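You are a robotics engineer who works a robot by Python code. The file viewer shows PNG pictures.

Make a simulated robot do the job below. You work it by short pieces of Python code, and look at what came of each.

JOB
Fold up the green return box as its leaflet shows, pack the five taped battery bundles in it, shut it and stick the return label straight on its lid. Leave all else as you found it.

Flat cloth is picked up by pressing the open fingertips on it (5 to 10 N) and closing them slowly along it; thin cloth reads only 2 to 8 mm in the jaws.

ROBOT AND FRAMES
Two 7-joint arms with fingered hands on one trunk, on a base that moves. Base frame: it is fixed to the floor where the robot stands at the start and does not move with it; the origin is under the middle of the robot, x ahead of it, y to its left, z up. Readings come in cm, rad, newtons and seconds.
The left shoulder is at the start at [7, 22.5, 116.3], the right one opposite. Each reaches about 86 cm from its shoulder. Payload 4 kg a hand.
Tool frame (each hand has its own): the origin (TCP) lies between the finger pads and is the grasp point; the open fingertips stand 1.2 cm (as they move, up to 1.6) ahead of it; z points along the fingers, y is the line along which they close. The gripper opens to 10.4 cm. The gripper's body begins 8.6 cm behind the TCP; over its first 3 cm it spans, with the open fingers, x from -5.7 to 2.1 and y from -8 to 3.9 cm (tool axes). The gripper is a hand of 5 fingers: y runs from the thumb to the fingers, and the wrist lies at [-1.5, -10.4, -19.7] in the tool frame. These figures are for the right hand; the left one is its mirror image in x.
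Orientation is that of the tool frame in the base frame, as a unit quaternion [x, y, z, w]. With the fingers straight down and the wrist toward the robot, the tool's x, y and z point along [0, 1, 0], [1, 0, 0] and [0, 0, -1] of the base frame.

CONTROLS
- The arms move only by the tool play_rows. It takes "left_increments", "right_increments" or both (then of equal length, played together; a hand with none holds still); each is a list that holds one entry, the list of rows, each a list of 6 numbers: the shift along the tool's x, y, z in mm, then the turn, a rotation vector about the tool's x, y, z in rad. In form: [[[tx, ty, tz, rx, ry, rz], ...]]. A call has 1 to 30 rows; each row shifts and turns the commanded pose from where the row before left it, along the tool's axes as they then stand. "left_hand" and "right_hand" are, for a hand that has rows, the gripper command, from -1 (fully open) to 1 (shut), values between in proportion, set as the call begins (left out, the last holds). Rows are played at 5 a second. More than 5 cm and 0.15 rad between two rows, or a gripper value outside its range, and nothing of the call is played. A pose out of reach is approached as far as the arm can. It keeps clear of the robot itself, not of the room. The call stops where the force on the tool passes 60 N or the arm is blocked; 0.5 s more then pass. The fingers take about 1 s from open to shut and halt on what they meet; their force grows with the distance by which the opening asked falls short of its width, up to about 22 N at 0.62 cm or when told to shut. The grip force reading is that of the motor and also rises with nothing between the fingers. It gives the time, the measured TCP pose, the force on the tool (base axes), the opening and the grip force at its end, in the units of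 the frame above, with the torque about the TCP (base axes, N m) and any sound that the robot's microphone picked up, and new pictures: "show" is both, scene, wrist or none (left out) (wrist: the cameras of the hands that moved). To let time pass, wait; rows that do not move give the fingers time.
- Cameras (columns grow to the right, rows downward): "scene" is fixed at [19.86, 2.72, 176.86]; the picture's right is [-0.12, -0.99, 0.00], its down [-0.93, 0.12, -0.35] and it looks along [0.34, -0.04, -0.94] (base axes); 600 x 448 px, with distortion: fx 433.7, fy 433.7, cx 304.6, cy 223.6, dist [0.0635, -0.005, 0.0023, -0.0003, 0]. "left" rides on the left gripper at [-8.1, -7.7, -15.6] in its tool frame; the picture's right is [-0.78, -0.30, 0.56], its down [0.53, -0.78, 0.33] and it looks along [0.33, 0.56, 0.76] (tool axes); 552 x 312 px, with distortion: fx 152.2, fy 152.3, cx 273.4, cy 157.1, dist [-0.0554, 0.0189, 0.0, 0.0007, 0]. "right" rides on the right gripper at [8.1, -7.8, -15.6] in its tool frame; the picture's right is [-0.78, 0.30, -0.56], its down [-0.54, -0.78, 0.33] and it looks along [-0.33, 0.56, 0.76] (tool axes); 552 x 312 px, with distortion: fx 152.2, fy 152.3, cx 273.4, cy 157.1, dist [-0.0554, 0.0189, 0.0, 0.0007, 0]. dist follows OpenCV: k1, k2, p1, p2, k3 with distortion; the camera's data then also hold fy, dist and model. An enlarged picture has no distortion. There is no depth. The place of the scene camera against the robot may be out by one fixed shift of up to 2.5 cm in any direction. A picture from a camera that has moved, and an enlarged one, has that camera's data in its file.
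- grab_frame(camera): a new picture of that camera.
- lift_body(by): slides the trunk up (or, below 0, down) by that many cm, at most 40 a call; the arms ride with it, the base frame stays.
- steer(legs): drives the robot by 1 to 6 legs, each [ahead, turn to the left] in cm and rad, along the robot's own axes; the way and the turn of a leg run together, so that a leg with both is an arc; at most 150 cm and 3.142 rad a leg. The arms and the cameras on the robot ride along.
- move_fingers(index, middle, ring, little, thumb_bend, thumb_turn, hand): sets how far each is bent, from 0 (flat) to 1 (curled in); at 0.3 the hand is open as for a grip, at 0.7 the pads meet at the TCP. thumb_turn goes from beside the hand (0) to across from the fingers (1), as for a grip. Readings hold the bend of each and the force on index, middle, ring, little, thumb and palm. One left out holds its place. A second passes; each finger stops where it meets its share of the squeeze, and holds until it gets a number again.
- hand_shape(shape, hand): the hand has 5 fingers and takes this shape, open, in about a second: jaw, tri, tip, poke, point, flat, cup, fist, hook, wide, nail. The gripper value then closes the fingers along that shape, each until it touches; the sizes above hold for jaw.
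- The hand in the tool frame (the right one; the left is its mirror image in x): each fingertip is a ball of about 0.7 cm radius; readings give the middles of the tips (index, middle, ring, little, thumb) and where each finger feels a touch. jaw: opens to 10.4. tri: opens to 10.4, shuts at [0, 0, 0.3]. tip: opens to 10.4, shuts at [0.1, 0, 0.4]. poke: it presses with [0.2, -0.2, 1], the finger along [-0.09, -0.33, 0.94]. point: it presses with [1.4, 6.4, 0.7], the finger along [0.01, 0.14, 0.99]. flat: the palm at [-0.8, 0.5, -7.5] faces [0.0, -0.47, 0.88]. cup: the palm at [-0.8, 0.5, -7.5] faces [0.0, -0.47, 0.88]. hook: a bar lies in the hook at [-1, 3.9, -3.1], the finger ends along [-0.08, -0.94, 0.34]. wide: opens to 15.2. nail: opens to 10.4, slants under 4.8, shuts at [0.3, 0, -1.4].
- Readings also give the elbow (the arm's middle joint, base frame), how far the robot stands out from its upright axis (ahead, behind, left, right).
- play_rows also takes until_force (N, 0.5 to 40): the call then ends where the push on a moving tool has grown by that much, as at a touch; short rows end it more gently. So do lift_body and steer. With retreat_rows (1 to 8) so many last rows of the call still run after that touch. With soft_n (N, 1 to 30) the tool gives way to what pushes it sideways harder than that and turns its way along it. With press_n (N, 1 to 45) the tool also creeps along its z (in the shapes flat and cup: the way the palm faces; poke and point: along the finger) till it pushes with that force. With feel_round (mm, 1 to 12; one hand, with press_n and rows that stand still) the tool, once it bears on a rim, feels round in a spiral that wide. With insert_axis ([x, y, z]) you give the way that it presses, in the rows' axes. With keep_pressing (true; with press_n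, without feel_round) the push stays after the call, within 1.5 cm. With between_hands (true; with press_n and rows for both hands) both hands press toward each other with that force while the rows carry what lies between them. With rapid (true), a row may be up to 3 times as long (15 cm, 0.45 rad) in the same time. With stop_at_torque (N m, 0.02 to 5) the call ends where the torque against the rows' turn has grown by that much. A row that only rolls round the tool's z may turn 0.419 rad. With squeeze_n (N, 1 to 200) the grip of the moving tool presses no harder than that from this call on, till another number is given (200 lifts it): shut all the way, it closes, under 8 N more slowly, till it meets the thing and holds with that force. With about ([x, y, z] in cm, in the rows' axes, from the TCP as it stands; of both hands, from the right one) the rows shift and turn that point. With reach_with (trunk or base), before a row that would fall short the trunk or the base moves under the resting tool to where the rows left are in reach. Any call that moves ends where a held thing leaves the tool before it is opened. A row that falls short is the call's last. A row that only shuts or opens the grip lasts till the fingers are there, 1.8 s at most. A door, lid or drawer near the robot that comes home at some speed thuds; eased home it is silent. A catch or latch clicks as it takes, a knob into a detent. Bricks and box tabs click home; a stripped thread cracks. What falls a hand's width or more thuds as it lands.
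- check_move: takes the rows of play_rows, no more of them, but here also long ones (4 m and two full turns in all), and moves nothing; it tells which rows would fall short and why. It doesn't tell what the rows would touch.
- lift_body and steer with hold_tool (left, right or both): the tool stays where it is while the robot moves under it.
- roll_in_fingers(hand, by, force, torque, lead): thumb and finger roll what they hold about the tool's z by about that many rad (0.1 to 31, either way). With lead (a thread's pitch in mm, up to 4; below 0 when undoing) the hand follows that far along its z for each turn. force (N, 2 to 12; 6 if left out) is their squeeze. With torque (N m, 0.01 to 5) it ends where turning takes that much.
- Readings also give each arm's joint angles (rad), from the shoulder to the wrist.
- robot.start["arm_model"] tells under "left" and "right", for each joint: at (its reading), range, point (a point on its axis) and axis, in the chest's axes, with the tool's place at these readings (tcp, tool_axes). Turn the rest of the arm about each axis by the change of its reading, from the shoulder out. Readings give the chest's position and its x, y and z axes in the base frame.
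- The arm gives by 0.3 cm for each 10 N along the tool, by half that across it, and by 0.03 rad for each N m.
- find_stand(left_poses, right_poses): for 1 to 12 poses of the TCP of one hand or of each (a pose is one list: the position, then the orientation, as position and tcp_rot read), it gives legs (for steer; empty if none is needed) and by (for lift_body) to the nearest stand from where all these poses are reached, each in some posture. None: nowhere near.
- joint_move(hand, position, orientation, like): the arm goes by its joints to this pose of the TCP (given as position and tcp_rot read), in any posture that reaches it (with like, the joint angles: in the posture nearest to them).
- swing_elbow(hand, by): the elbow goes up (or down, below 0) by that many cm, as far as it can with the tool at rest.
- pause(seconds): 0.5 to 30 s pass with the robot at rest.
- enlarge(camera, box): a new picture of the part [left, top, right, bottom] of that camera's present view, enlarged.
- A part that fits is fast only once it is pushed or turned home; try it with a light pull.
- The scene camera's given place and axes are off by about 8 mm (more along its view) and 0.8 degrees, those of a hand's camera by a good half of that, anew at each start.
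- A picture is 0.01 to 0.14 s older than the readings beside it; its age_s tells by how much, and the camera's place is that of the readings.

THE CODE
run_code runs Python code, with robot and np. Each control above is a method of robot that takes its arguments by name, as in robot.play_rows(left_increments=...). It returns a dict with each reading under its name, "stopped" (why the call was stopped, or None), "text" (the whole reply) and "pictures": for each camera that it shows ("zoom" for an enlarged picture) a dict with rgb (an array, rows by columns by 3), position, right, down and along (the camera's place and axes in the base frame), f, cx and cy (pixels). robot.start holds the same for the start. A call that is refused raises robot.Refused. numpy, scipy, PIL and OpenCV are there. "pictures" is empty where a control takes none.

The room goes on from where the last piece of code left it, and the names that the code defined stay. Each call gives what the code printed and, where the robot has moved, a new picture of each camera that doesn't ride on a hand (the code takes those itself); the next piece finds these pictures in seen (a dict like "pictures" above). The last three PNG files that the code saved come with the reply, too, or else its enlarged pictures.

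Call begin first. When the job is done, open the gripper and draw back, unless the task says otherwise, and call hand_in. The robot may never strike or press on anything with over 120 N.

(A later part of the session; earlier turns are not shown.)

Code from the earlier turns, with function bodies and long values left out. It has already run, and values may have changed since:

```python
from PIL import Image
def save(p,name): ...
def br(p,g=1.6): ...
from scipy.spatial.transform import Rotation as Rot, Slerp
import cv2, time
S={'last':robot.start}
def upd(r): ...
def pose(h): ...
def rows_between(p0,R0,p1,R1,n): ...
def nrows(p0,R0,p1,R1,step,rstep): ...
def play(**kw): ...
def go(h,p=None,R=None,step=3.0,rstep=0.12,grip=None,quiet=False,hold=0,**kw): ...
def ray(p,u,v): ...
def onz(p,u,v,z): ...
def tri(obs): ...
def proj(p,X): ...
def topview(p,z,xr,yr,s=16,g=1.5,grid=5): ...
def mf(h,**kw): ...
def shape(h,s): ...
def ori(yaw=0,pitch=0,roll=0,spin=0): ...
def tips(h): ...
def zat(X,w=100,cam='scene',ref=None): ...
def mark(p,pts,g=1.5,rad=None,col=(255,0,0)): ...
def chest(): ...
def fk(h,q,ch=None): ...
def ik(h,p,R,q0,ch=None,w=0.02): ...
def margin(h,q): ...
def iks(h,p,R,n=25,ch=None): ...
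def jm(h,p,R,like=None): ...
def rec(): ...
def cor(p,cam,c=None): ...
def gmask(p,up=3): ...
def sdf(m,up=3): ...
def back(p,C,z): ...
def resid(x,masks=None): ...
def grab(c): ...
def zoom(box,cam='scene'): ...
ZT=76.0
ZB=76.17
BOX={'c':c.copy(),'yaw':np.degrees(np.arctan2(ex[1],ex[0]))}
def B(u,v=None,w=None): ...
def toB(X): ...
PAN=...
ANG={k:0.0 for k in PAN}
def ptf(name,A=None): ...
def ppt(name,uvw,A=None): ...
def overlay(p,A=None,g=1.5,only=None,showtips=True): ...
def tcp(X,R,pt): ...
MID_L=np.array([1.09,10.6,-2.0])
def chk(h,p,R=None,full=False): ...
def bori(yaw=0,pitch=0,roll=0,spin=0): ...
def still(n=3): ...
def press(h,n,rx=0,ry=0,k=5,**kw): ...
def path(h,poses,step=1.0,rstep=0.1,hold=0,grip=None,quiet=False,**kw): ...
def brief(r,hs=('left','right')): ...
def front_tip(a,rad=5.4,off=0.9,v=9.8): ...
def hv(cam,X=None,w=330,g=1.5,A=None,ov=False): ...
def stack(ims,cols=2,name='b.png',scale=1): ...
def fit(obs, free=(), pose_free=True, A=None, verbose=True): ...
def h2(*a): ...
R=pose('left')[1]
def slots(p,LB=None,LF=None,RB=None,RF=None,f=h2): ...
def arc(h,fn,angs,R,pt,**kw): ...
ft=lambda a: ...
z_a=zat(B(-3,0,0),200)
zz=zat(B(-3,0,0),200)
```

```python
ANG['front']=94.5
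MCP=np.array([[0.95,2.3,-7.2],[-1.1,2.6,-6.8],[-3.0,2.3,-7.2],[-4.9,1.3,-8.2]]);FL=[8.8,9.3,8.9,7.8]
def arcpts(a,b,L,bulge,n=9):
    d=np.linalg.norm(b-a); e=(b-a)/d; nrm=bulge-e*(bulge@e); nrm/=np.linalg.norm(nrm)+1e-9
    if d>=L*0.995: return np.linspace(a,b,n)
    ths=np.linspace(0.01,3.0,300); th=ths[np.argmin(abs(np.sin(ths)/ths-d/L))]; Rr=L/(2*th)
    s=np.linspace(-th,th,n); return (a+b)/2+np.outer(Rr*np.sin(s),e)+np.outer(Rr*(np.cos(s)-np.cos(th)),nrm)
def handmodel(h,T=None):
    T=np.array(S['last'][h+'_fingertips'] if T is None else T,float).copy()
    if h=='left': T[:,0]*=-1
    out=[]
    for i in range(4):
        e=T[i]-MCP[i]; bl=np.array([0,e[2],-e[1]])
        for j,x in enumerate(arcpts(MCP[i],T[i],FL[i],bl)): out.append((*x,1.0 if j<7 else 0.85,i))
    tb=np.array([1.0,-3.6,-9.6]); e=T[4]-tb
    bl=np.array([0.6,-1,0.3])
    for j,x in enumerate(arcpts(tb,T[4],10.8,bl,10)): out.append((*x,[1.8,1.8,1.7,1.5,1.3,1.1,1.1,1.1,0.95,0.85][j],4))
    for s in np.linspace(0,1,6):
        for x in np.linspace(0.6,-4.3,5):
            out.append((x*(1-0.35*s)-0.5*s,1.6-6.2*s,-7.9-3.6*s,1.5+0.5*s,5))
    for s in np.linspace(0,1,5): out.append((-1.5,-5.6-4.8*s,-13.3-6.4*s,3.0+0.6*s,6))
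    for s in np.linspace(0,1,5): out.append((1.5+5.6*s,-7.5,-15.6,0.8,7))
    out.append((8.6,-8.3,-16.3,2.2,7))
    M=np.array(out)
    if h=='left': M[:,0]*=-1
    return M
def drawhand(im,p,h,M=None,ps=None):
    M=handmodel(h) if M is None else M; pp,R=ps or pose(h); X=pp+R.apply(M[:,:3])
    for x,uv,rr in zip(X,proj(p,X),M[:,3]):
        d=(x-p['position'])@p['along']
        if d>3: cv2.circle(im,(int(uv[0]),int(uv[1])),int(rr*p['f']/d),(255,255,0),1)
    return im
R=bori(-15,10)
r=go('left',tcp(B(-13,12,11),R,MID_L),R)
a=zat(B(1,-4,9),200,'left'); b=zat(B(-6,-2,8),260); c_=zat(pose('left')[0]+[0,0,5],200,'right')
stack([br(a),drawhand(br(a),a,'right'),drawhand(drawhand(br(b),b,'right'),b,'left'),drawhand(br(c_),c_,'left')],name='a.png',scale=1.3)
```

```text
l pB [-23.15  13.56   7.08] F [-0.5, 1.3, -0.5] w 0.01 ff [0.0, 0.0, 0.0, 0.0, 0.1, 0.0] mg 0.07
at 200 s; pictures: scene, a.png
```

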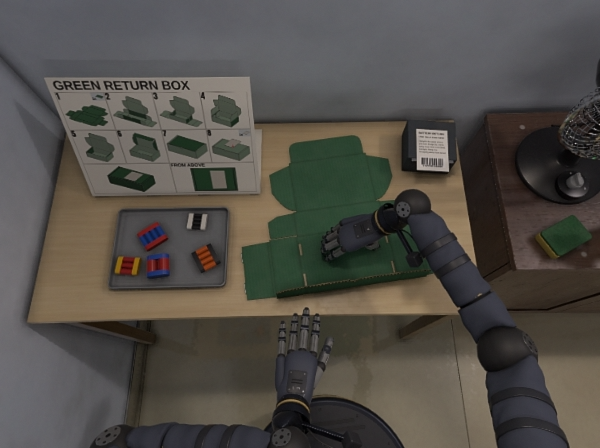

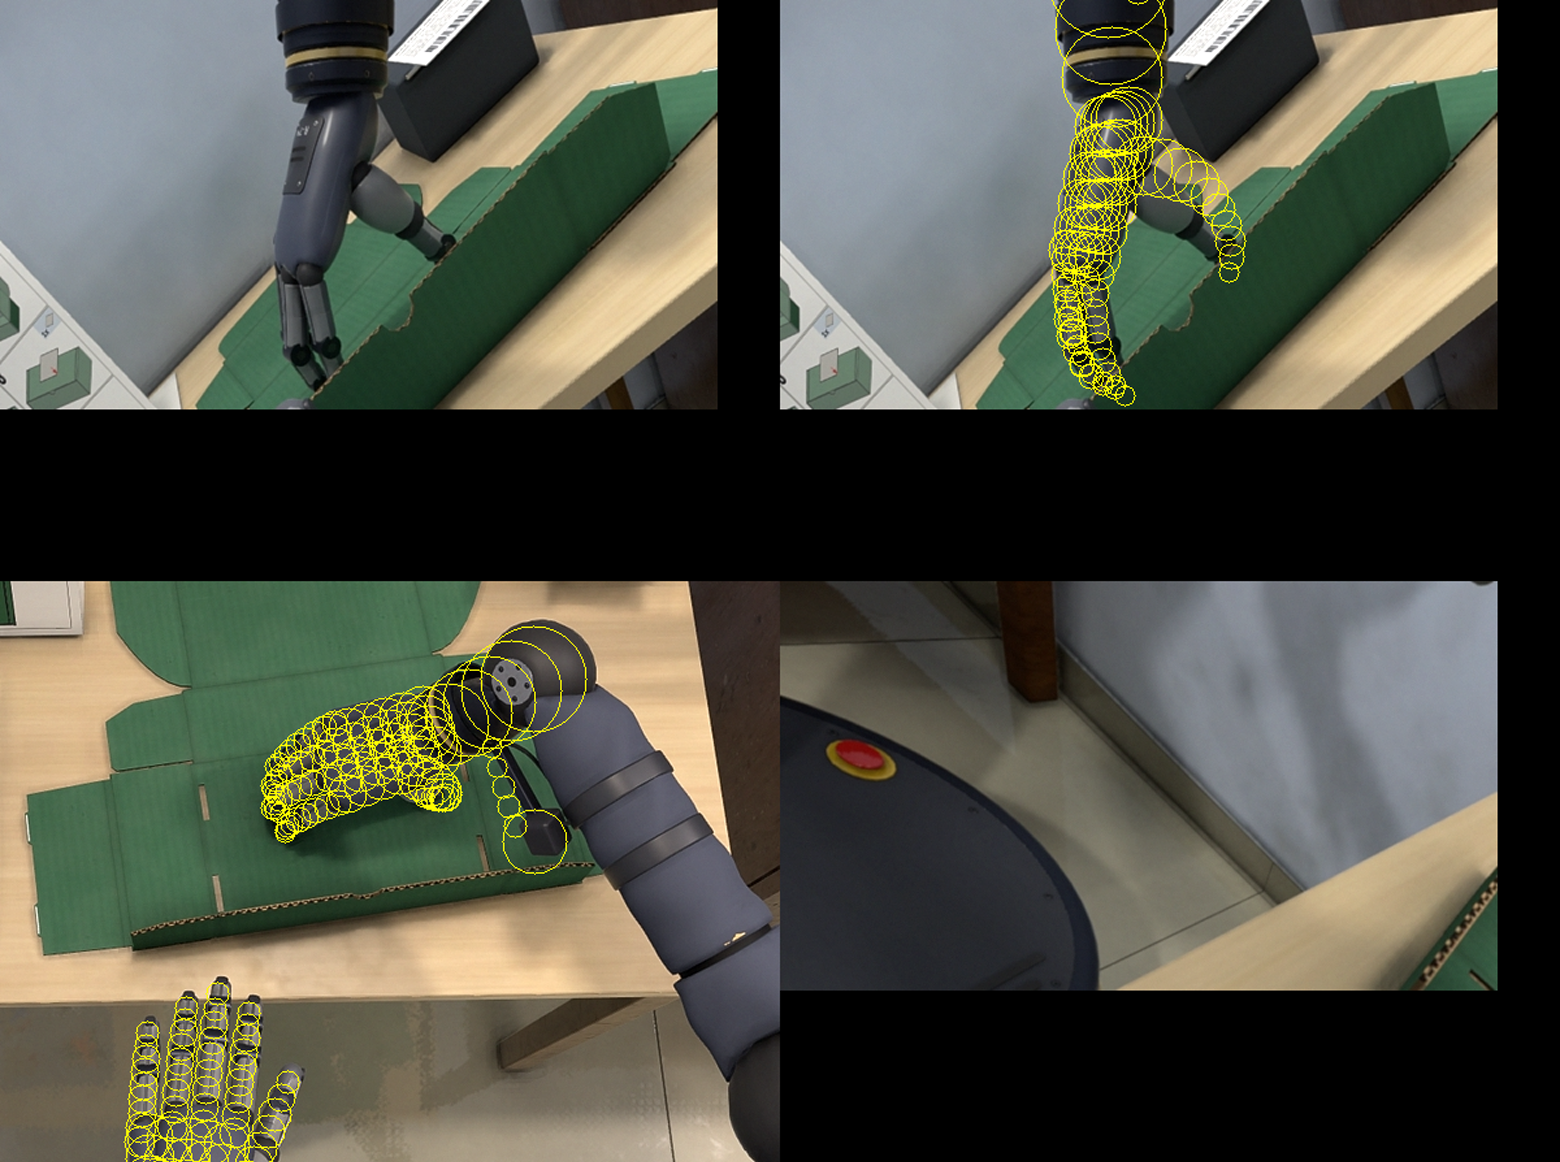

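```python
def handmodel(h,T=None):
    T=np.array(S['last'][h+'_fingertips'] if T is None else T,float).copy()
    if h=='left': T[:,0]*=-1
    out=[]
    for i in range(4):
        e=T[i]-MCP[i]; bl=np.array([0,e[2],-e[1]])
        for j,x in enumerate(arcpts(MCP[i],T[i],FL[i],bl)): out.append((*x,1.0 if j<7 else 0.85,i))
    tb=np.array([0.6,-2.4,-8.8]); bl=np.array([0.4,-1,0.5])
    for j,x in enumerate(arcpts(tb,T[4],10.0,bl,10)): out.append((*x,[1.9,1.9,1.8,1.6,1.3,1.1,1.1,1.1,0.95,0.85][j],4))
    for s in np.linspace(0,1,6):
        for x in np.linspace(0.6,-4.3,5):
            out.append((x*(1-0.35*s)-0.5*s,1.6-6.2*s,-7.9-3.6*s,1.5+0.5*s,5))
    for s in np.linspace(0,1,5): out.append((-1.5,-5.6-4.8*s,-13.3-6.4*s,3.0+0.6*s,6))
    for s in np.linspace(0,1,5): out.append((1.5+5.6*s,-7.8,-15.8,0.8,7))
    out.append((8.4,-8.5,-16.5,2.2,7))
    M=np.array(out)
    if h=='left': M[:,0]*=-1
    return M
PART=['idx','mid','ring','lit','thumb','palm','wrist','cam']
def polydist(P2,poly):
    poly=np.array(poly,float);a=poly;b=np.roll(poly,-1,0);ab=b-a
    t=np.clip(((P2[:,None]-a)*ab).sum(2)/(ab*ab).sum(1),0,1);d=np.linalg.norm(P2[:,None]-(a+t[...,None]*ab),axis=2).min(1)
    x,y=P2[:,:1],P2[:,1:];ins=(((a[:,1]>y)!=(b[:,1]>y))&(x<ab[:,0]*(y-a[:,1])/(ab[:,1]+1e-12)+a[:,0])).sum(1)%2==1
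    return np.where(ins,0,d)
def clear(h,p,R,A=None,T=None,thr=0.8,M=None):
    M=handmodel(h,T) if M is None else M; W=p+R.apply(M[:,:3]); X=toB(W); res={}
    for k in PAN:
        Rk,t=ptf(k,A); L=(X-t)@Rk; d=np.hypot(polydist(L[:,:2],PAN[k][3]),L[:,2]+0.12)-M[:,3]-0.15
        for j in range(8):
            m=d[M[:,4]==j].min()
            if m<thr: res[PART[j]+'-'+k]=round(float(m),1)
    on=(W[:,0]+M[:,3]>35.2+0.0985*W[:,1])
    d=np.where(on,W[:,2]-ZT-M[:,3],9)
    for j in range(8):
        m=d[M[:,4]==j].min()
        if m<thr: res[PART[j]+'-table']=round(float(m),1)
    return res
def wait(s=1): return upd(robot.pause(seconds=s))
r=go('left',[38,22,92],ori(-60,15))
r=shape('left','point'); r=mf('left',index=0.05); r=wait(1.5); print(r['left_fingertips'],r['left_bend']); T_PT=np.array(r['left_fingertips'])
r=go('right',pose('right')[0]+[0,0,10],step=1.5)
r=go('right',B(-7.0,-3.5,11),bori(0,-2),grip=-0.2); print(r['right_joint angles'],r['right_elbow'])
print(clear('right',B(-7.0,-3.5,4.2),bori(0,-2)))
s0=grab('scene')
zz=zat(B(6,0,0),240); Image.fromarray(overlay(zz)).resize((1200,894)).save('a.png')
```

```text
l pB [-8.47 31.88 15.77] F [-1.2, 0.5, -0.5] w 0.01 ff [0.0, 0.0, 0.0, 0.0, 0.0, 0.0] mg 0.54 
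[[-1.09, 9.29, -2.01], [0.99, -0.7, -5.81], [2.51, -1.03, -6.18], [3.76, -1.02, -6.67], [-1.84, 3.09, -2.68]] [0.02, 1.0, 1.0, 1.0, 0.99, 0.87]
r pB [ 0.89 -1.25  9.95] F [0.4, 0.7, 0.4] w 10.08 ff [0.0, 0.0, 0.0, 0.0, 0.0, 0.0] mg 0.46 
r pB [-6.96 -3.53 10.92] F [0.0, 0.0, 0.3] w 6.22 ff [0.0, 0.0, 0.0, 0.0, 0.0, 0.0] mg 0.31 
[0.585, 0.494, -0.682, 2.072, 0.37, -1.696, 0.782] [14.29, -36.96, 92.65]
{}
at 214 s; pictures: scene, a.png
```

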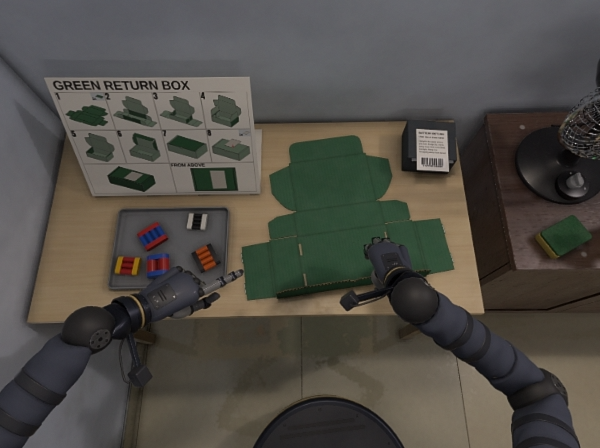

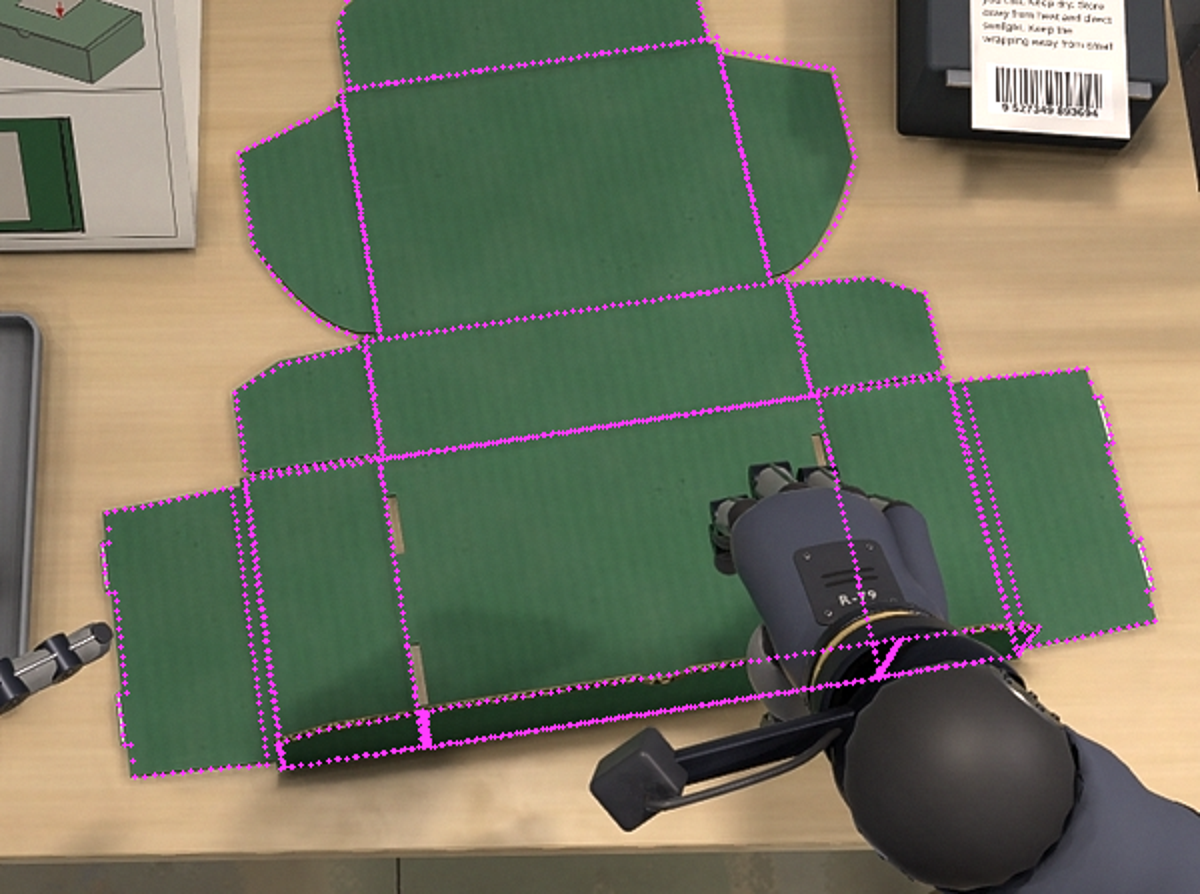

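```python
r=go('right',B(-7.05,-3.5,4.3),bori(0,-2),step=1.0)
r=play(right_increments=still(6),right_hand=1,squeeze_n=14); brief(r,('right',)); print(toB(tips('right')))
pB=toB(pose('right')[0])
BOX['c']=np.array([38.8,-11.0,ZB]); BOX['yaw']=-5.6
print(chk('right',B(pB),bori(0,2)))
r=go('right',B(pB),bori(0,-1),step=0.7,rstep=0.02)
zz=zat(B(6,0,0),260); Image.fromarray(overlay(zz)).resize((1200,894)).save('a.png')
```

```text
r pB [-7.24 -3.47  4.29] F [0.6, -0.4, -0.1] w 6.22 ff [0.0, 0.1, 0.0, 0.0, 0.0, 0.1] mg 0.49 
r pB [-7.22 -3.47  4.31] F [0.13, 0.03, 0.01] w 0.0 ff [9.8, 1.4, 2.4, 0.3, 13.6, 0.0] mg 0.49 [[0.74, -0.11, 0.47], [-1.12, -0.18, 0.25], [-2.79, -0.31, 0.14], [-4.15, -0.37, -1.14], [0.0, -0.41, 0.3]]
[[-6.83 -2.79  3.81]
 [-6.76 -4.57  4.06]
 [-6.86 -6.22  4.16]
 [-7.07 -7.78  5.5 ]
 [-8.07 -3.38  4.03]]
every row is in reach
r pB [-7.17 -3.43  4.28] F [0.2, -0.3, 0.2] w 0.0 ff [9.7, 1.3, 2.3, 0.1, 13.9, 0.0] mg 0.22 [[0.7, -0.18, 0.55], [-1.16, -0.15, 0.3], [-2.75, -0.29, 0.1], None, [0.09, -0.4, 0.27]]
at 222 s; pictures: scene, a.png
```

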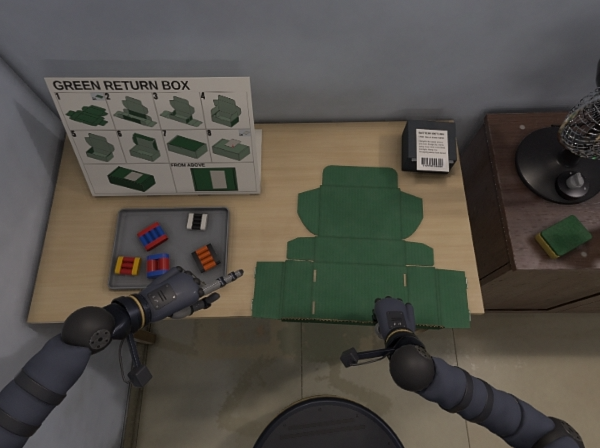

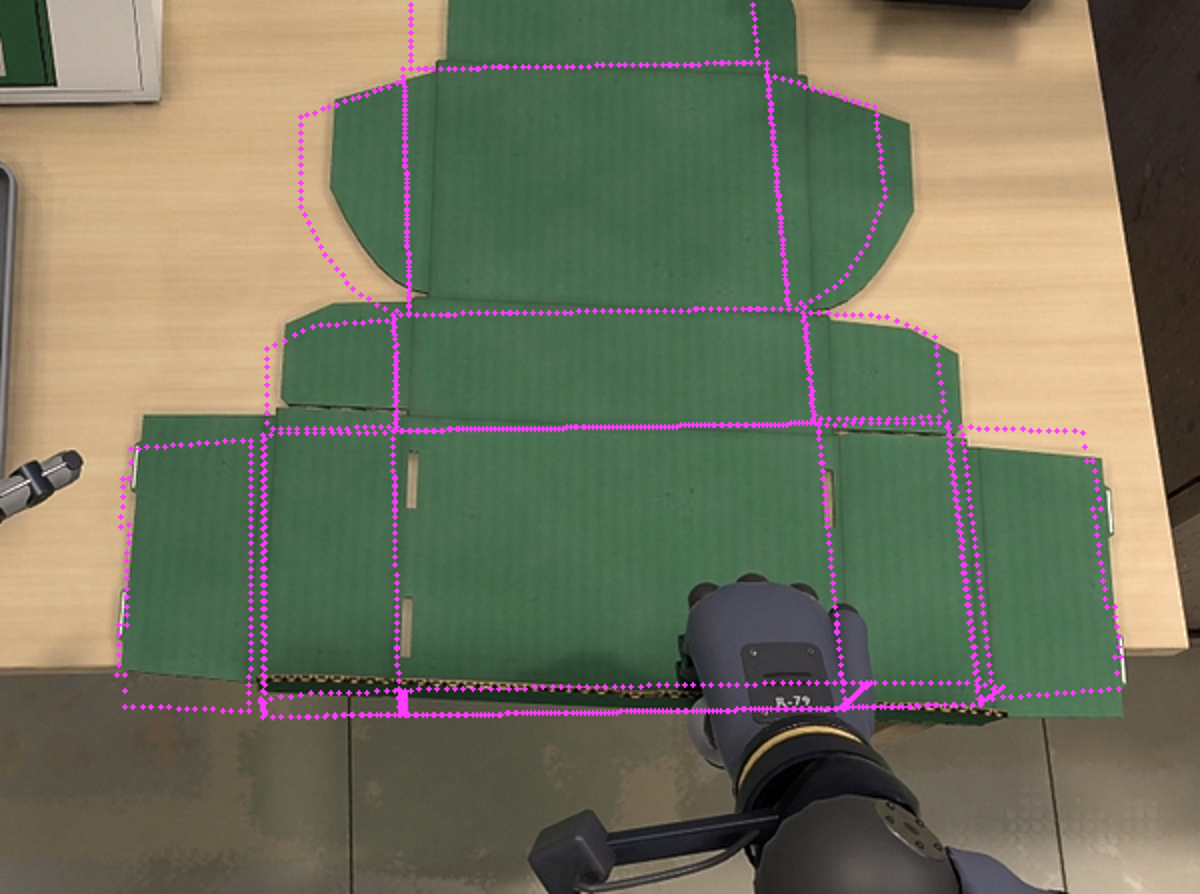

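```python
p,R=pose('right'); r=go('right',p,Rot.from_euler('z',3.6,degrees=True)*R,rstep=0.02)
zz=zat(B(6,0,0),260)
p0r,R0r=pose('right')
def tiltpose(p,R,deg,u0=-4.4):
    ax=Rot.from_euler('z',BOX['yaw'],degrees=True).apply([0,-1,0]); Q=Rot.from_rotvec(ax*np.radians(deg)); o=B(u0,0,-0.2)
    return o+Q.apply(p-o),Q*R
r=path('right',[tiltpose(p0r,R0r,d) for d in [3,6,9,11]],step=0.3,rstep=0.03,hold=2,until_force=12)
z2=zat(B(6,0,0),260)
stack([overlay(zz),overlay(z2),hv('left'),hv('left',B(18,12,2),200)],name='a.png',scale=1.3)
```

```text
r pB [-7.14 -3.43  4.28] F [0.2, -0.3, 0.3] w 0.0 ff [8.9, 1.4, 1.7, 0.0, 12.1, 0.0] mg 0.22 [[0.63, -0.02, 0.46], [-1.01, -0.15, 0.1], [-2.66, -0.36, 0.03], None, [-0.07, -0.43, 0.29]]
r pB [-8.   -3.25  3.77] F [-1.43, -0.36, 3.64] w 0.0 ff [9.1, 1.8, 2.7, 0.2, 14.4, 0.1] mg 0.16 [[0.45, 0.0, 0.38], [-1.01, -0.15, 0.18], [-2.78, -0.29, -0.07], None, [-0.13, -0.25, 0.34]]
at 226 s; pictures: scene, a.png
```

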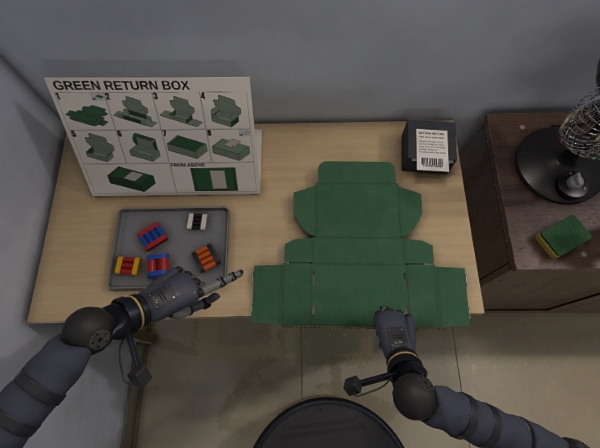

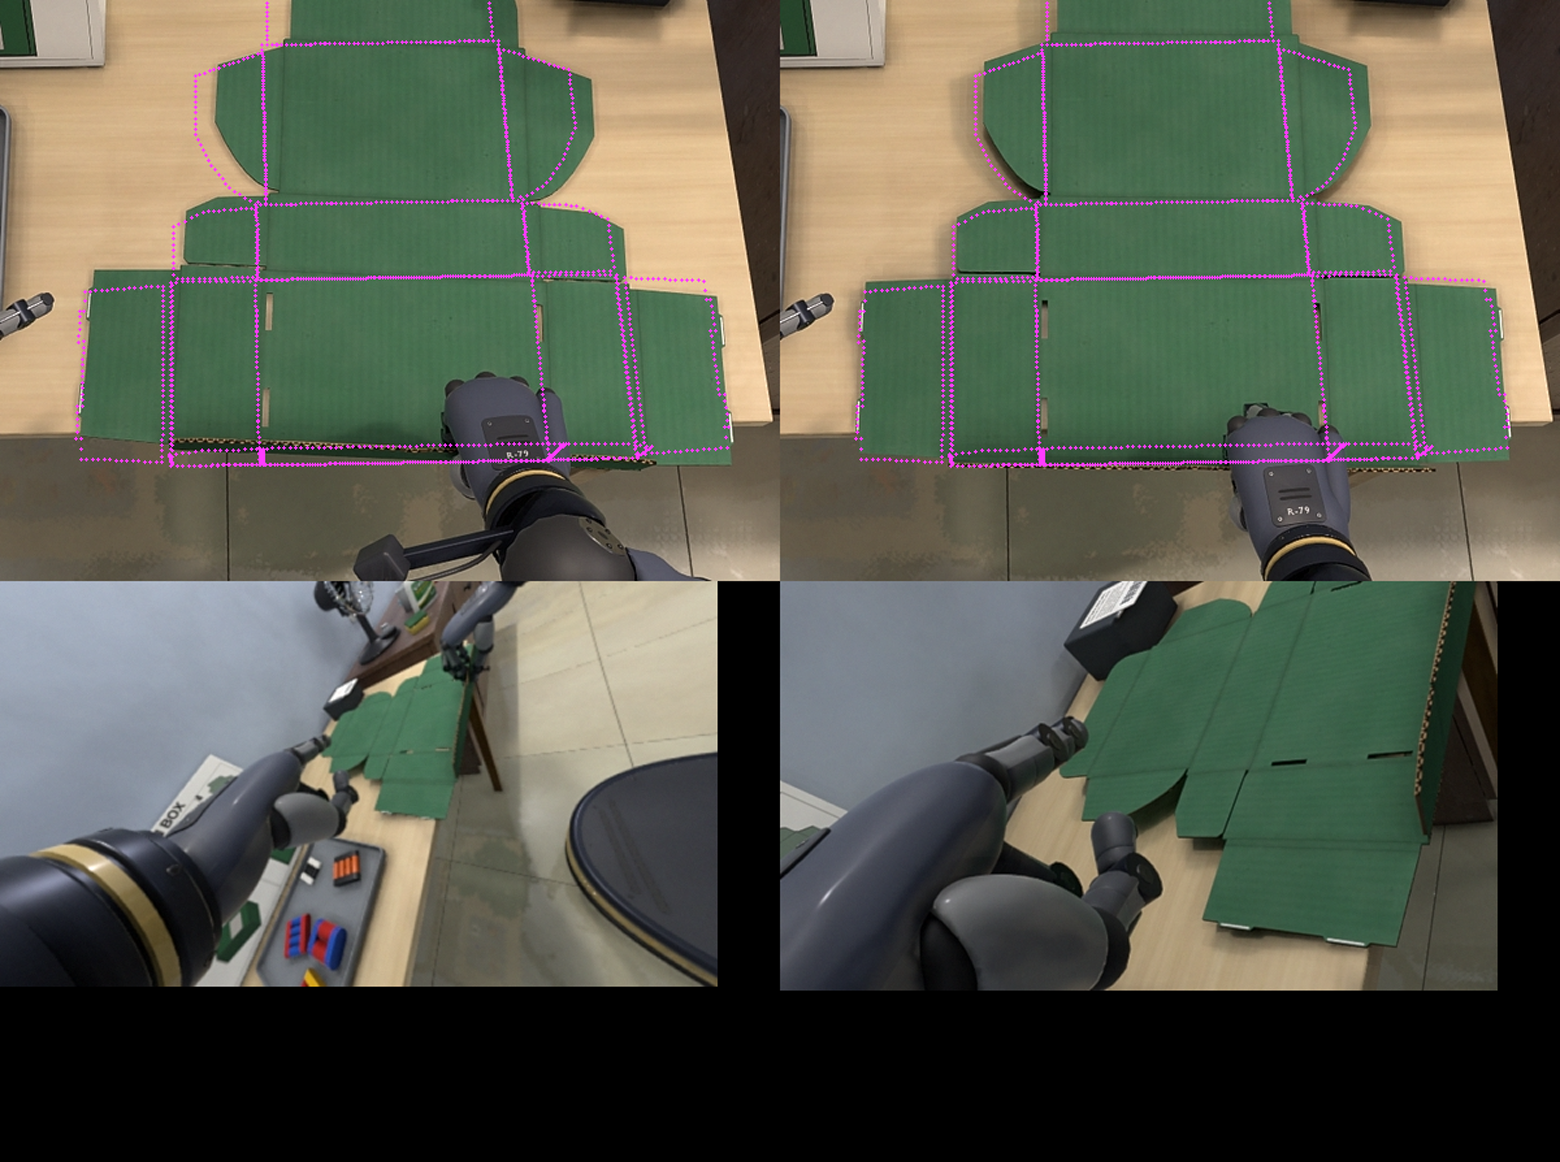

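```python
r=path('right',[tiltpose(p0r,R0r,d) for d in [13]],step=0.3,rstep=0.03,hold=1,until_force=12)
IDX_L=T_PT[0].copy()
R=bori(-85,5)
pp=tcp(B(21,20,3.5),R,IDX_L); print(pp,chk('left',pp,R))
r=path('left',[(pp+[0,0,6],R),(pp,R)],step=2); print(r['left_joint angles'],r['left_elbow'])
za=zat(B(22,15,3),120); zb=zat(B(22,15,3),150,'left')
stack([br(za),br(zb)],name='a.png',scale=1.3)
```

```text
r pB [-8.13 -3.48  3.68] F [-1.3, 1.6, 3.7] w 0.0 ff [9.7, 1.7, 2.4, 0.1, 14.3, 0.1] mg 0.16 [[0.42, -0.17, 0.39], [-0.93, -0.05, 0.11], [-2.8, -0.34, -0.04], None, [-0.13, -0.43, 0.3]]
[62.84 15.92 76.86] left hand would fall short: row 5, 6 (row 5: the arm is stretched; short by 1.1 cm and 0.017 rad; no clear posture reaches the last pose from here; it does with the base 10.0 cm ahead and 0.0 to the left and the trunk moved by -15.0; with reach_with the robot looks for a place from which the rows are in reach)
l pB [17.15 29.68  8.33] F [-0.3, 0.7, -0.3] w 4.83 ff [0.0, 0.0, 0.0, 0.0, 0.0, 0.0] mg 0.12 
  left hand out of reach, approached as far as the arm can row 12 (row 12: the arm is stretched; short by 0.6 cm and 0.017 rad)
[1.325, 0.18, -1.134, 0.155, 1.918, -1.41, -1.677] [28.79, 26.92, 109.41]
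at 230 s; pictures: scene, a.png
```

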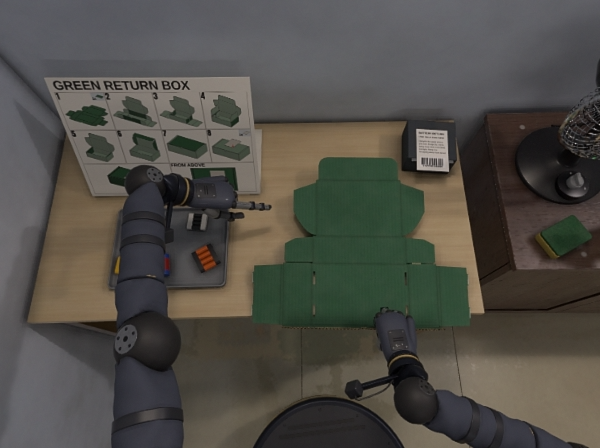

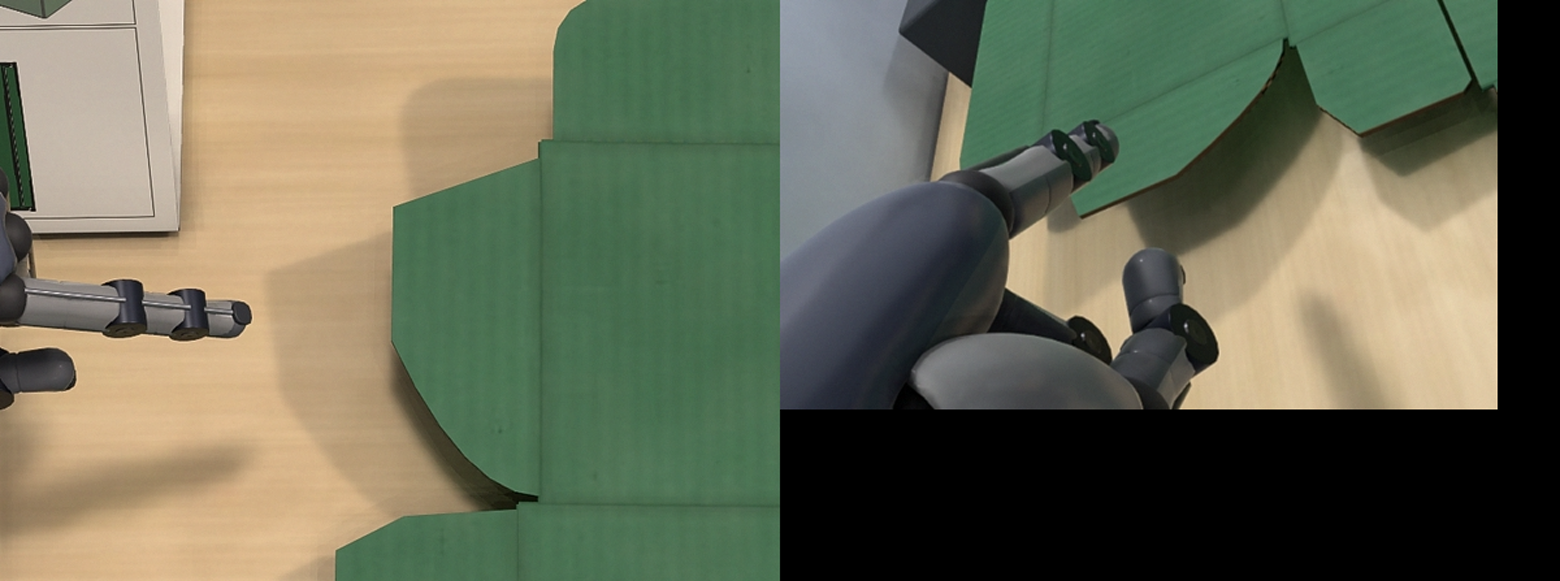

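```python
f13=lambda x,y,ox=0,oy=0:((x-ox)/1.3,(y-oy)/1.3)
for a,b in [((394,207),(1082,216)),((392,342),(1178,175)),((336,551),(1360,134))]:
    X,e=tri([(za,*f13(*a)),(zb,*f13(*b,780))]); print(toB(X),e)
T_POKE_R=np.array([[0.17,0.12,0.3],[-0.87,-0.37,-4.67],[-2.49,-0.7,-5.43],[-3.73,-0.9,-6.23],[0.57,-0.29,-4.07]])
T_SHUT_R=np.array([[0.6,0.7,0.4],[-1.1,0.7,0.4],[-2.7,0.8,0],[-4.2,1,-1.2],[0,-0.8,0.3]])
T_OPEN_R=np.array([[0.6,5.9,0.3],[-1.1,5.9,0.4],[-2.8,6,0],[-4.3,5.7,-1.9],[0,-6,0.2]])
def under(name,uv,A,off=1.2):
    return B(ppt(name,[uv[0],uv[1],-off],A)[0])
print('stage1')
for a in [10,20,40,60,80,90]:
    A=dict(ANG,back=a,lid=a/90*15,dL=5)
    R=bori(-80-a*0.3,5); p=tcp(under('dL',(21,13.8),A,1.4),R,IDX_L); print(a,p,clear('left',p,R,A,T_PT),p+R.apply([1.5,-10.4,-19.7]))
print('stage2')
for a in [55,70,90,110,128]:
  for yaw in [-105,-120,-135]:
    A=dict(ANG,back=a,lid=0)
    R=bori(yaw,0); p=tcp(under('back',(12.5,9),A,1.15),R,IDX_L); print(a,yaw,p,clear('left',p,R,A,T_PT),p+R.apply([1.5,-10.4,-19.7]))
print('holder')
A=dict(ANG,back=128,lid=0)
for T,nm in ((T_POKE_R,'poke'),(T_SHUT_R,'shut')):
  for yaw in [0,30,50,70]:
    for pit in [0,15,30]:
        R=bori(yaw,pit); p=tcp(B(0,-3,0.85),R,T[0]); print(nm,yaw,pit,clear('right',p,R,A,T,thr=0.5))
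```

```text
idx-dL': -0.3, 'palm-dL': -0.1} [59.11 14.49 98.4 ]
70 -120 [56.05  3.89 78.7 ] {'idx-back': 0.0, 'idx-lid': 0.1, 'idx-ebL': 0.5, 'idx-dL': 0.1} [63.32 11.47 98.4 ]
70 -135 [57.63  2.02 78.7 ] {'idx-back': 0.0, 'idx-lid': 0.2, 'idx-dL': 0.3} [66.62  7.47 98.4 ]
90 -105 [52.33  5.45 79.41] {'idx-back': 0.0, 'idx-lid': 0.3, 'idx-ebL': 0.6, 'idx-dL': 0.3} [57.39 14.66 99.11]
90 -120 [54.33  4.06 79.41] {'idx-back': 0.0, 'idx-lid': 0.4, 'idx-dL': 0.5} [61.61 11.64 99.11]
90 -135 [55.91  2.19 79.41] {'idx-back': 0.0, 'idx-lid': 0.5, 'idx-dL': 0.7} [64.9   7.63 99.11]
110 -105 [50.47  5.63 79.49] {'idx-back': 0.0, 'idx-lid': 0.5, 'idx-dL': 0.6} [55.53 14.84 99.19]
110 -120 [52.48  4.24 79.49] {'idx-back': 0.0, 'idx-lid': 0.5} [59.75 11.82 99.19]
110 -135 [54.05  2.37 79.49] {'idx-back': 0.0, 'idx-lid': 0.5} [63.04  7.82 99.19]
128 -105 [48.87  5.79 79.01] {'idx-back': 0.0, 'idx-lid': 0.5} [53.93 15.   98.71]
128 -120 [50.87  4.4  79.01] {'idx-back': 0.0, 'idx-lid': 0.5} [58.15 11.98 98.71]
128 -135 [52.45  2.53 79.01] {'idx-back': 0.0, 'idx-lid': 0.5} [61.44  7.97 98.71]
holder
poke 0 0 {'idx-base': -0.0, 'idx-back': -0.6, 'mid-back': -1.0, 'ring-back': -0.5, 'idx-lid': -0.8, 'mid-lid': -0.9, 'ring-lid': -1.1, 'lit-lid': -0.7, 'thumb-lid': -0.4, 'palm-lid': -1.7, 'wrist-lid': -1.7, 'wrist-tuck': -2.3, 'cam-tuck': -0.6, 'idx-table': 0.2}
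poke 0 15 {'idx-base': -0.0, 'thumb-front': -1.1, 'mid-back': 0.2, 'idx-lid': -0.8, 'mid-lid': -0.9, 'ring-lid': -1.1, 'lit-lid': -0.9, 'palm-lid': -0.9, 'idx-table': 0.2}
poke 0 30 {'idx-base': -0.0, 'thumb-front': -1.4, 'mid-lid': -0.4, 'ring-lid': 0.1, 'idx-table': 0.2}
poke 30 0 {'idx-base': -0.0, 'idx-back': 0.0, 'mid-back': -0.9, 'ring-back': -0.9, 'lit-back': -0.2, 'idx-lid': -0.9, 'mid-lid': -0.8, 'ring-lid': -0.8, 'lit-lid': -1.0, 'thumb-lid': -0.5, 'palm-lid': -2.1, 'wrist-lid': -3.3, 'wrist-tuck': -3.3, 'cam-tuck': 0.4, 'palm-dR': -0.5, 'wrist-dR': -1.1, 'idx-table': 0.2}
poke 30 15 {'idx-base': -0.0, 'thumb-front': -1.0, 'mid-back': -0.0, 'ring-back': -0.2, 'idx-lid': -0.5, 'mid-lid': -1.1, 'ring-lid': -0.8, 'lit-lid': -0.8, 'palm-lid': -1.6, 'wrist-lid': 0.5, 'palm-dR': -0.1, 'idx-table': 0.2}
poke 30 30 {'idx-base': -0.0, 'thumb-front': -1.6, 'palm-front': 0.3, 'mid-lid': -0.8, 'ring-lid': -1.1, 'lit-lid': -1.1, 'palm-lid': -1.0, 'lit-dR': 0.1, 'palm-dR': 0.2, 'idx-table': 0.2}
poke 50 0 {'idx-base': -0.0, 'mid-back': -1.0, 'ring-back': -1.1, 'lit-back': -0.2, 'idx-lid': -1.1, 'mid-lid': -1.0, 'ring-lid': -0.7, 'lit-lid': -0.8, 'thumb-lid': -0.8, 'palm-lid': -1.9, 'wrist-lid': -2.0, 'cam-lid': 0.1, 'wrist-tuck': -1.4, 'cam-tuck': -0.7, 'palm-dR': -0.1, 'wrist-dR': -1.6, 'idx-table': 0.2}
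poke 50 15 {'idx-base': -0.0, 'thumb-front': 0.0, 'mid-back': 0.1, 'ring-back': -0.7, 'lit-back': -0.1, 'idx-lid': -0.3, 'mid-lid': -0.9, 'ring-lid': -0.9, 'lit-lid': -0.9, 'palm-lid': -1.8, 'wrist-lid': -1.2, 'wrist-tuck': 0.3, 'palm-dR': -1.8, 'wrist-dR': -1.6, 'idx-table': 0.2}
poke 50 30 {'idx-base': -0.0, 'thumb-front': -0.9, 'palm-front': 0.4, 'ring-back': 0.1, 'lit-back': 0.3, 'mid-lid': -1.0, 'ring-lid': -1.0, 'lit-lid': -0.8, 'palm-lid': -1.7, 'palm-dR': -0.9, 'idx-table': 0.2}
poke 70 0 {'idx-base': -0.0, 'mid-back': -0.1, 'ring-back': -1.0, 'lit-back': -0.2, 'idx-lid': -0.5, 'mid-lid': -1.1, 'ring-lid': -1.0, 'lit-lid': -0.4, 'thumb-lid': -1.3, 'palm-lid': -1.7, 'wrist-lid': -0.4, 'cam-lid': -0.3, 'cam-tuck': -0.5, 'wrist-dR': -0.2, 'cam-dR': 0.5, 'idx-table': 0.2}
poke 70 15 {'idx-base': -0.0, 'ring-back': -0.8, 'lit-back': -0.3, 'idx-lid': -0.1, 'mid-lid': -1.1, 'ring-lid': -1.0, 'lit-lid': -0.8, 'thumb-lid': -0.1, 'palm-lid': -1.9, 'wrist-lid': -1.0, 'palm-dR': -1.9, 'wrist-dR': -2.5, 'cam-dR': 0.3, 'idx-table': 0.2}
poke 70 30 {'idx-base': -0.0, 'ring-back': -0.4, 'lit-back': -0.4, 'mid-lid': -1.1, 'ring-lid': -0.8, 'lit-lid': -0.9, 'palm-lid': -1.6, 'palm-dR': -2.0, 'wrist-dR': -1.5, 'idx-table': 0.2}
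shut 0 0 {'idx-base': -0.0, 'mid-base': -0.0, 'ring-base': 0.4, 'thumb-base': 0.1, 'idx-back': -0.3, 'mid-back': -1.0, 'ring-back': -0.5, 'idx-lid': -1.0, 'mid-lid': -1.0, 'ring-lid': -1.1, 'lit-lid': -1.0, 'thumb-lid': 0.0, 'palm-lid': -1.7, 'wrist-lid': -1.3, 'wrist-tuck': -1.9, 'cam-tuck': -0.2, 'lit-dR': 0.5, 'idx-table': 0.2, 'mid-table': 0.2, 'thumb-table': 0.3}
shut 0 15 {'idx-base': -0.0, 'mid-base': -0.0, 'ring-base': 0.4, 'thumb-base': -0.3, 'thumb-front': -0.5, 'mid-back': 0.1, 'ring-back': 0.4, 'idx-lid': -0.4, 'mid-lid': -0.8, 'ring-lid': -0.7, 'lit-lid': -0.0, 'palm-lid': -0.4, 'idx-table': 0.2, 'mid-table': 0.2, 'thumb-table': -0.1}
shut 0 30 {'idx-base': -0.0, 'mid-base': -0.0, 'ring-base': 0.4, 'thumb-base': -0.7, 'thumb-front': -1.8, 'palm-front': 0.4, 'mid-lid': 0.2, 'idx-table': 0.2, 'mid-table': 0.2, 'thumb-table': -0.5}
shut 30 0 {'idx-base': -0.0, 'mid-base': -0.0, 'ring-base': 0.4, 'thumb-base': 0.1, 'idx-back': 0.2, 'mid-back': -0.9, 'ring-back': -0.9, 'lit-back': -0.8, 'idx-lid': -1.0, 'mid-lid': -0.8, 'ring-lid': -0.1, 'lit-lid': -0.6, 'thumb-lid': -0.3, 'palm-lid': -2.1, 'wrist-lid': -3.1, 'wrist-tuck': -3.4, 'palm-dR': -1.1, 'wrist-dR': -1.7, 'idx-table': 0.2, 'mid-table': 0.2, 'thumb-table': 0.3}
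shut 30 15 {'idx-base': -0.0, 'mid-base': -0.0, 'ring-base': 0.4, 'thumb-base': -0.3, 'thumb-front': 0.1, 'mid-back': -0.4, 'ring-back': -1.1, 'lit-back': -0.7, 'idx-lid': -0.3, 'mid-lid': -1.1, 'ring-lid': -1.1, 'lit-lid': -1.0, 'palm-lid': -1.7, 'palm-dR': -0.5, 'idx-table': 0.2, 'mid-table': 0.2, 'thumb-table': -0.1}
shut 30 30 {'idx-base': -0.0, 'mid-base': -0.0, 'ring-base': 0.4, 'thumb-base': -0.7, 'thumb-front': -1.4, 'palm-front': 0.2, 'mid-back': 0.3, 'ring-back': -0.0, 'lit-back': 0.3, 'mid-lid': -0.4, 'ring-lid': -0.9, 'lit-lid': -0.7, 'palm-lid': -0.7, 'palm-efR': 0.4, 'lit-dR': -0.1, 'palm-dR': -0.2, 'idx-table': 0.2, 'mid-table': 0.2, 'thumb-table': -0.5}
shut 50 0 {'idx-base': -0.0, 'mid-base': -0.0, 'ring-base': 0.4, 'thumb-base': 0.1, 'mid-back': -1.1, 'ring-back': -0.7, 'lit-back': -0.8, 'idx-lid': -1.1, 'mid-lid': -1.1, 'ring-lid': 0.1, 'lit-lid': 0.4, 'thumb-lid': -0.8, 'palm-lid': -1.9, 'wrist-lid': -1.9, 'cam-lid': 0.2, 'wrist-tuck': -1.1, 'cam-tuck': -0.8, 'palm-dR': -0.6, 'wrist-dR': -1.7, 'idx-table': 0.2, 'mid-table': 0.2, 'thumb-table': 0.3}
shut 50 15 {'idx-base': -0.0, 'mid-base': -0.0, 'ring-base': 0.4, 'thumb-base': -0.3, 'mid-back': -0.4, 'ring-back': -0.8, 'lit-back': -1.1, 'idx-lid': -0.2, 'mid-lid': -1.0, 'ring-lid': -0.7, 'lit-lid': -0.3, 'palm-lid': -1.7, 'wrist-lid': -0.7, 'palm-dR': -1.8, 'wrist-dR': -1.5, 'idx-table': 0.2, 'mid-table': 0.2, 'thumb-table': -0.1}
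shut 50 30 {'idx-base': -0.0, 'mid-base': -0.0, 'ring-base': 0.4, 'thumb-base': -0.7, 'thumb-front': 0.1, 'palm-front': 0.3, 'mid-back': 0.2, 'ring-back': -0.7, 'lit-back': -0.9, 'mid-lid': -0.7, 'ring-lid': -1.1, 'lit-lid': -1.0, 'palm-lid': -1.6, 'palm-efR': 0.4, 'lit-dR': -0.1, 'palm-dR': -1.3, 'idx-table': 0.2, 'mid-table': 0.2, 'thumb-table': -0.5}
shut 70 0 {'idx-base': -0.0, 'mid-base': -0.0, 'ring-base': 0.4, 'thumb-base': 0.1, 'mid-back': -0.4, 'ring-back': -0.9, 'lit-back': -1.0, 'idx-lid': -0.7, 'mid-lid': -1.1, 'ring-lid': -0.2, 'thumb-lid': -1.6, 'palm-lid': -1.6, 'wrist-lid': -0.2, 'cam-lid': -0.1, 'cam-tuck': -0.6, 'palm-dR': -0.0, 'wrist-dR': -0.1, 'cam-dR': 0.4, 'idx-table': 0.2, 'mid-table': 0.2, 'thumb-table': 0.3}
shut 70 15 {'idx-base': -0.0, 'mid-base': -0.0, 'ring-base': 0.4, 'thumb-base': -0.3, 'mid-back': 0.0, 'ring-back': -0.8, 'lit-back': -0.9, 'idx-lid': -0.2, 'mid-lid': -1.1, 'ring-lid': -0.7, 'lit-lid': 0.4, 'thumb-lid': -0.3, 'palm-lid': -2.0, 'wrist-lid': -0.3, 'palm-dR': -2.0, 'wrist-dR': -2.4, 'cam-dR': 0.2, 'idx-table': 0.2, 'mid-table': 0.2, 'thumb-table': -0.1}
shut 70 30 {'idx-base': -0.0, 'mid-base': -0.0, 'ring-base': 0.4, 'thumb-base': -0.7, 'mid-back': 0.3, 'ring-back': -0.8, 'lit-back': -0.7, 'mid-lid': -1.1, 'ring-lid': -0.9, 'lit-lid': -0.0, 'palm-lid': -1.6, 'palm-dR': -2.0, 'wrist-dR': -1.4, 'idx-table': 0.2, 'mid-table': 0.2, 'thumb-table': -0.5}
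at 230 s; pictures: none, as the robot has not moved
```

```python
for a,b in [((394,207),(1082,216)),((392,342),(1178,175)),((336,551),(1360,134))]:
    X,e=tri([(za,*f13(*a)),(zb,*f13(*b,780))]); print(toB(X),e)
def st1(a,yaw=None,uv=(21,13.8)):
    A=dict(ANG,back=a,lid=a/90*15,dL=5); R=bori(-70-a*0.4 if yaw is None else yaw,3); return tcp(under('dL',uv,A,1.4),R,IDX_L),R,A
def st2(a,yaw=-118,uv=(12.3,8.5)):
    A=dict(ANG,back=a,lid=0); R=bori(yaw,2); return tcp(under('back',uv,A,1.15),R,IDX_L),R,A
for a in [10,30,60,90]:
    p,R,A=st1(a); print(a,{k:v for k,v in clear('left',p,R,A,T_PT,thr=0.3).items()})
Rh=bori(0,3); ph=tcp(B(0.8,5,0.85),Rh,T_OPEN_R[1]); print('holder',clear('right',ph,Rh,dict(ANG,back=130),T_OPEN_R,thr=1.5))
def chs(x,y,hd,z): return (np.array([x,y,z]),Rot.from_euler('z',hd,degrees=True).as_matrix())
def evalstand(h,poses,ch,q0):
    out=[];q=np.array(q0)
    for p,R in poses:
        q,e=ik(h,p,R,q,ch,w=0.05); out.append(-e if e>0.15 else margin(h,q).min())
    return np.array(out)
QL=[0.9,0.5,-1.0,1.2,1.6,-1.2,-1.3]; QR=[0.58,0.5,-0.68,2.07,0.37,-1.6,0.78]
Lp=[st1(a)[:2] for a in [10,50,90]]+[st2(a)[:2] for a in [60,90,128]]
for x,hd,z in [(-10,-20,116),(-10,-20,108),(-6,-20,110),(-6,-25,112),(-3,-15,110),(-3,-25,116)]:
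    ch=chs(x,0,hd,z); print(x,hd,z,evalstand('left',Lp,ch,QL),evalstand('right',[pose('right'),(ph,Rh)],ch,QR))
```

```text
[24.81 14.75  4.46] [0.17, 0.17]
[19.65 14.92  3.68] [0.13, 0.13]
[11.8  17.13  2.53] [0.16, 0.16]
10 {'idx-dL': -1.0}
30 {'idx-dL': -1.1}
60 {'idx-dL': -0.1}
90 {'idx-dL': 0.3}
holder {'idx-base': 0.1, 'mid-base': -0.0, 'ring-base': 0.4, 'thumb-front': 0.9, 'mid-back': 1.0, 'ring-back': 1.5, 'idx-lid': 1.1, 'mid-lid': 0.4, 'ring-lid': 0.7, 'lit-lid': 1.5, 'palm-lid': 1.3, 'idx-table': 0.3, 'mid-table': 0.2, 'ring-table': 0.6}
-10 -20 116 [0.84 0.63 0.5  0.43 0.46 0.51] [0.38 0.44]
-10 -20 108 [0.82 0.52 0.39 0.35 0.37 0.42] [0.24 0.26]
-6 -20 110 [0.89 0.59 0.47 0.42 0.43 0.49] [0.15 0.24]
-6 -25 112 [0.96 0.66 0.55 0.46 0.48 0.54] [0.24 0.34]
-3 -15 110 [0.91 0.62 0.49 0.45 0.46 0.51] [0.01 0.17]
-3 -25 116 [1.03 0.74 0.64 0.52 0.55 0.61] [0.24 0.41]
at 230 s; pictures: none, as the robot has not moved
```

```python
R=bori(-68,2)
r=go('left',tcp(B(20,20,7),R,IDX_L),R,step=2)
r=upd(robot.steer(legs=[[0,-0.385],[3,0]],hold_tool='both')); brief(r); print(r['robot x, y, heading'],r['chest position'],r['left_joint angles'],r['right_joint angles'])
p=tcp(B(21.8,13.2,1.45),R,IDX_L); print({k:v for k,v in clear('left',p,R,None,T_PT).items() if 'table' in k}, p+R.apply([4,-3,-9]))
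r=path('left',[(tcp(B(20,18,1.6),R,IDX_L),R)],step=1,until_force=4)
zb=zat(B(22,15,3),150,'left')
stack([br(zat(B(15,15,3),200)),br(zb)],name='a.png',scale=1.3)
```

```text
l pB [17.48 29.03  4.72] F [0.4, 0.2, 0.2] w 4.81 ff [0.0, 0.0, 0.0, 0.0, 0.0, 0.0] mg 0.50 
l pB [17.61 29.1   4.56] F [0.9, 1.1, -0.5] w 4.81 ff [0.0, 0.1, 0.0, 0.0, 0.0, 0.0] mg 0.84 
r pB [-7.95 -3.6   3.67] F [-1.9, 0.2, 4.3] w 0.0 ff [9.4, 1.6, 1.5, 0.0, 13.4, 0.0] mg 0.34 [[0.55, 0.08, 0.36], [-0.97, -0.23, 0.05], [-2.62, -0.55, -0.11], None, [-0.01, -0.29, 0.22]]
[-7.05, -1.13, -0.38] [-7.21, -1.26, 116.44] [0.969, 1.171, -1.23, 1.306, 2.019, -0.88, -1.073] [0.328, 0.332, -1.122, 2.169, -0.194, -1.429, 0.852]
{'idx-table': 0.8} [63.13 13.46 84.18]
l pB [17.3  27.02 -0.85] F [0.6, 1.0, 0.0] w 4.81 ff [0.0, 0.0, 0.0, 0.1, 0.0, 0.1] mg 0.85
at 239 s; pictures: scene, a.png
```

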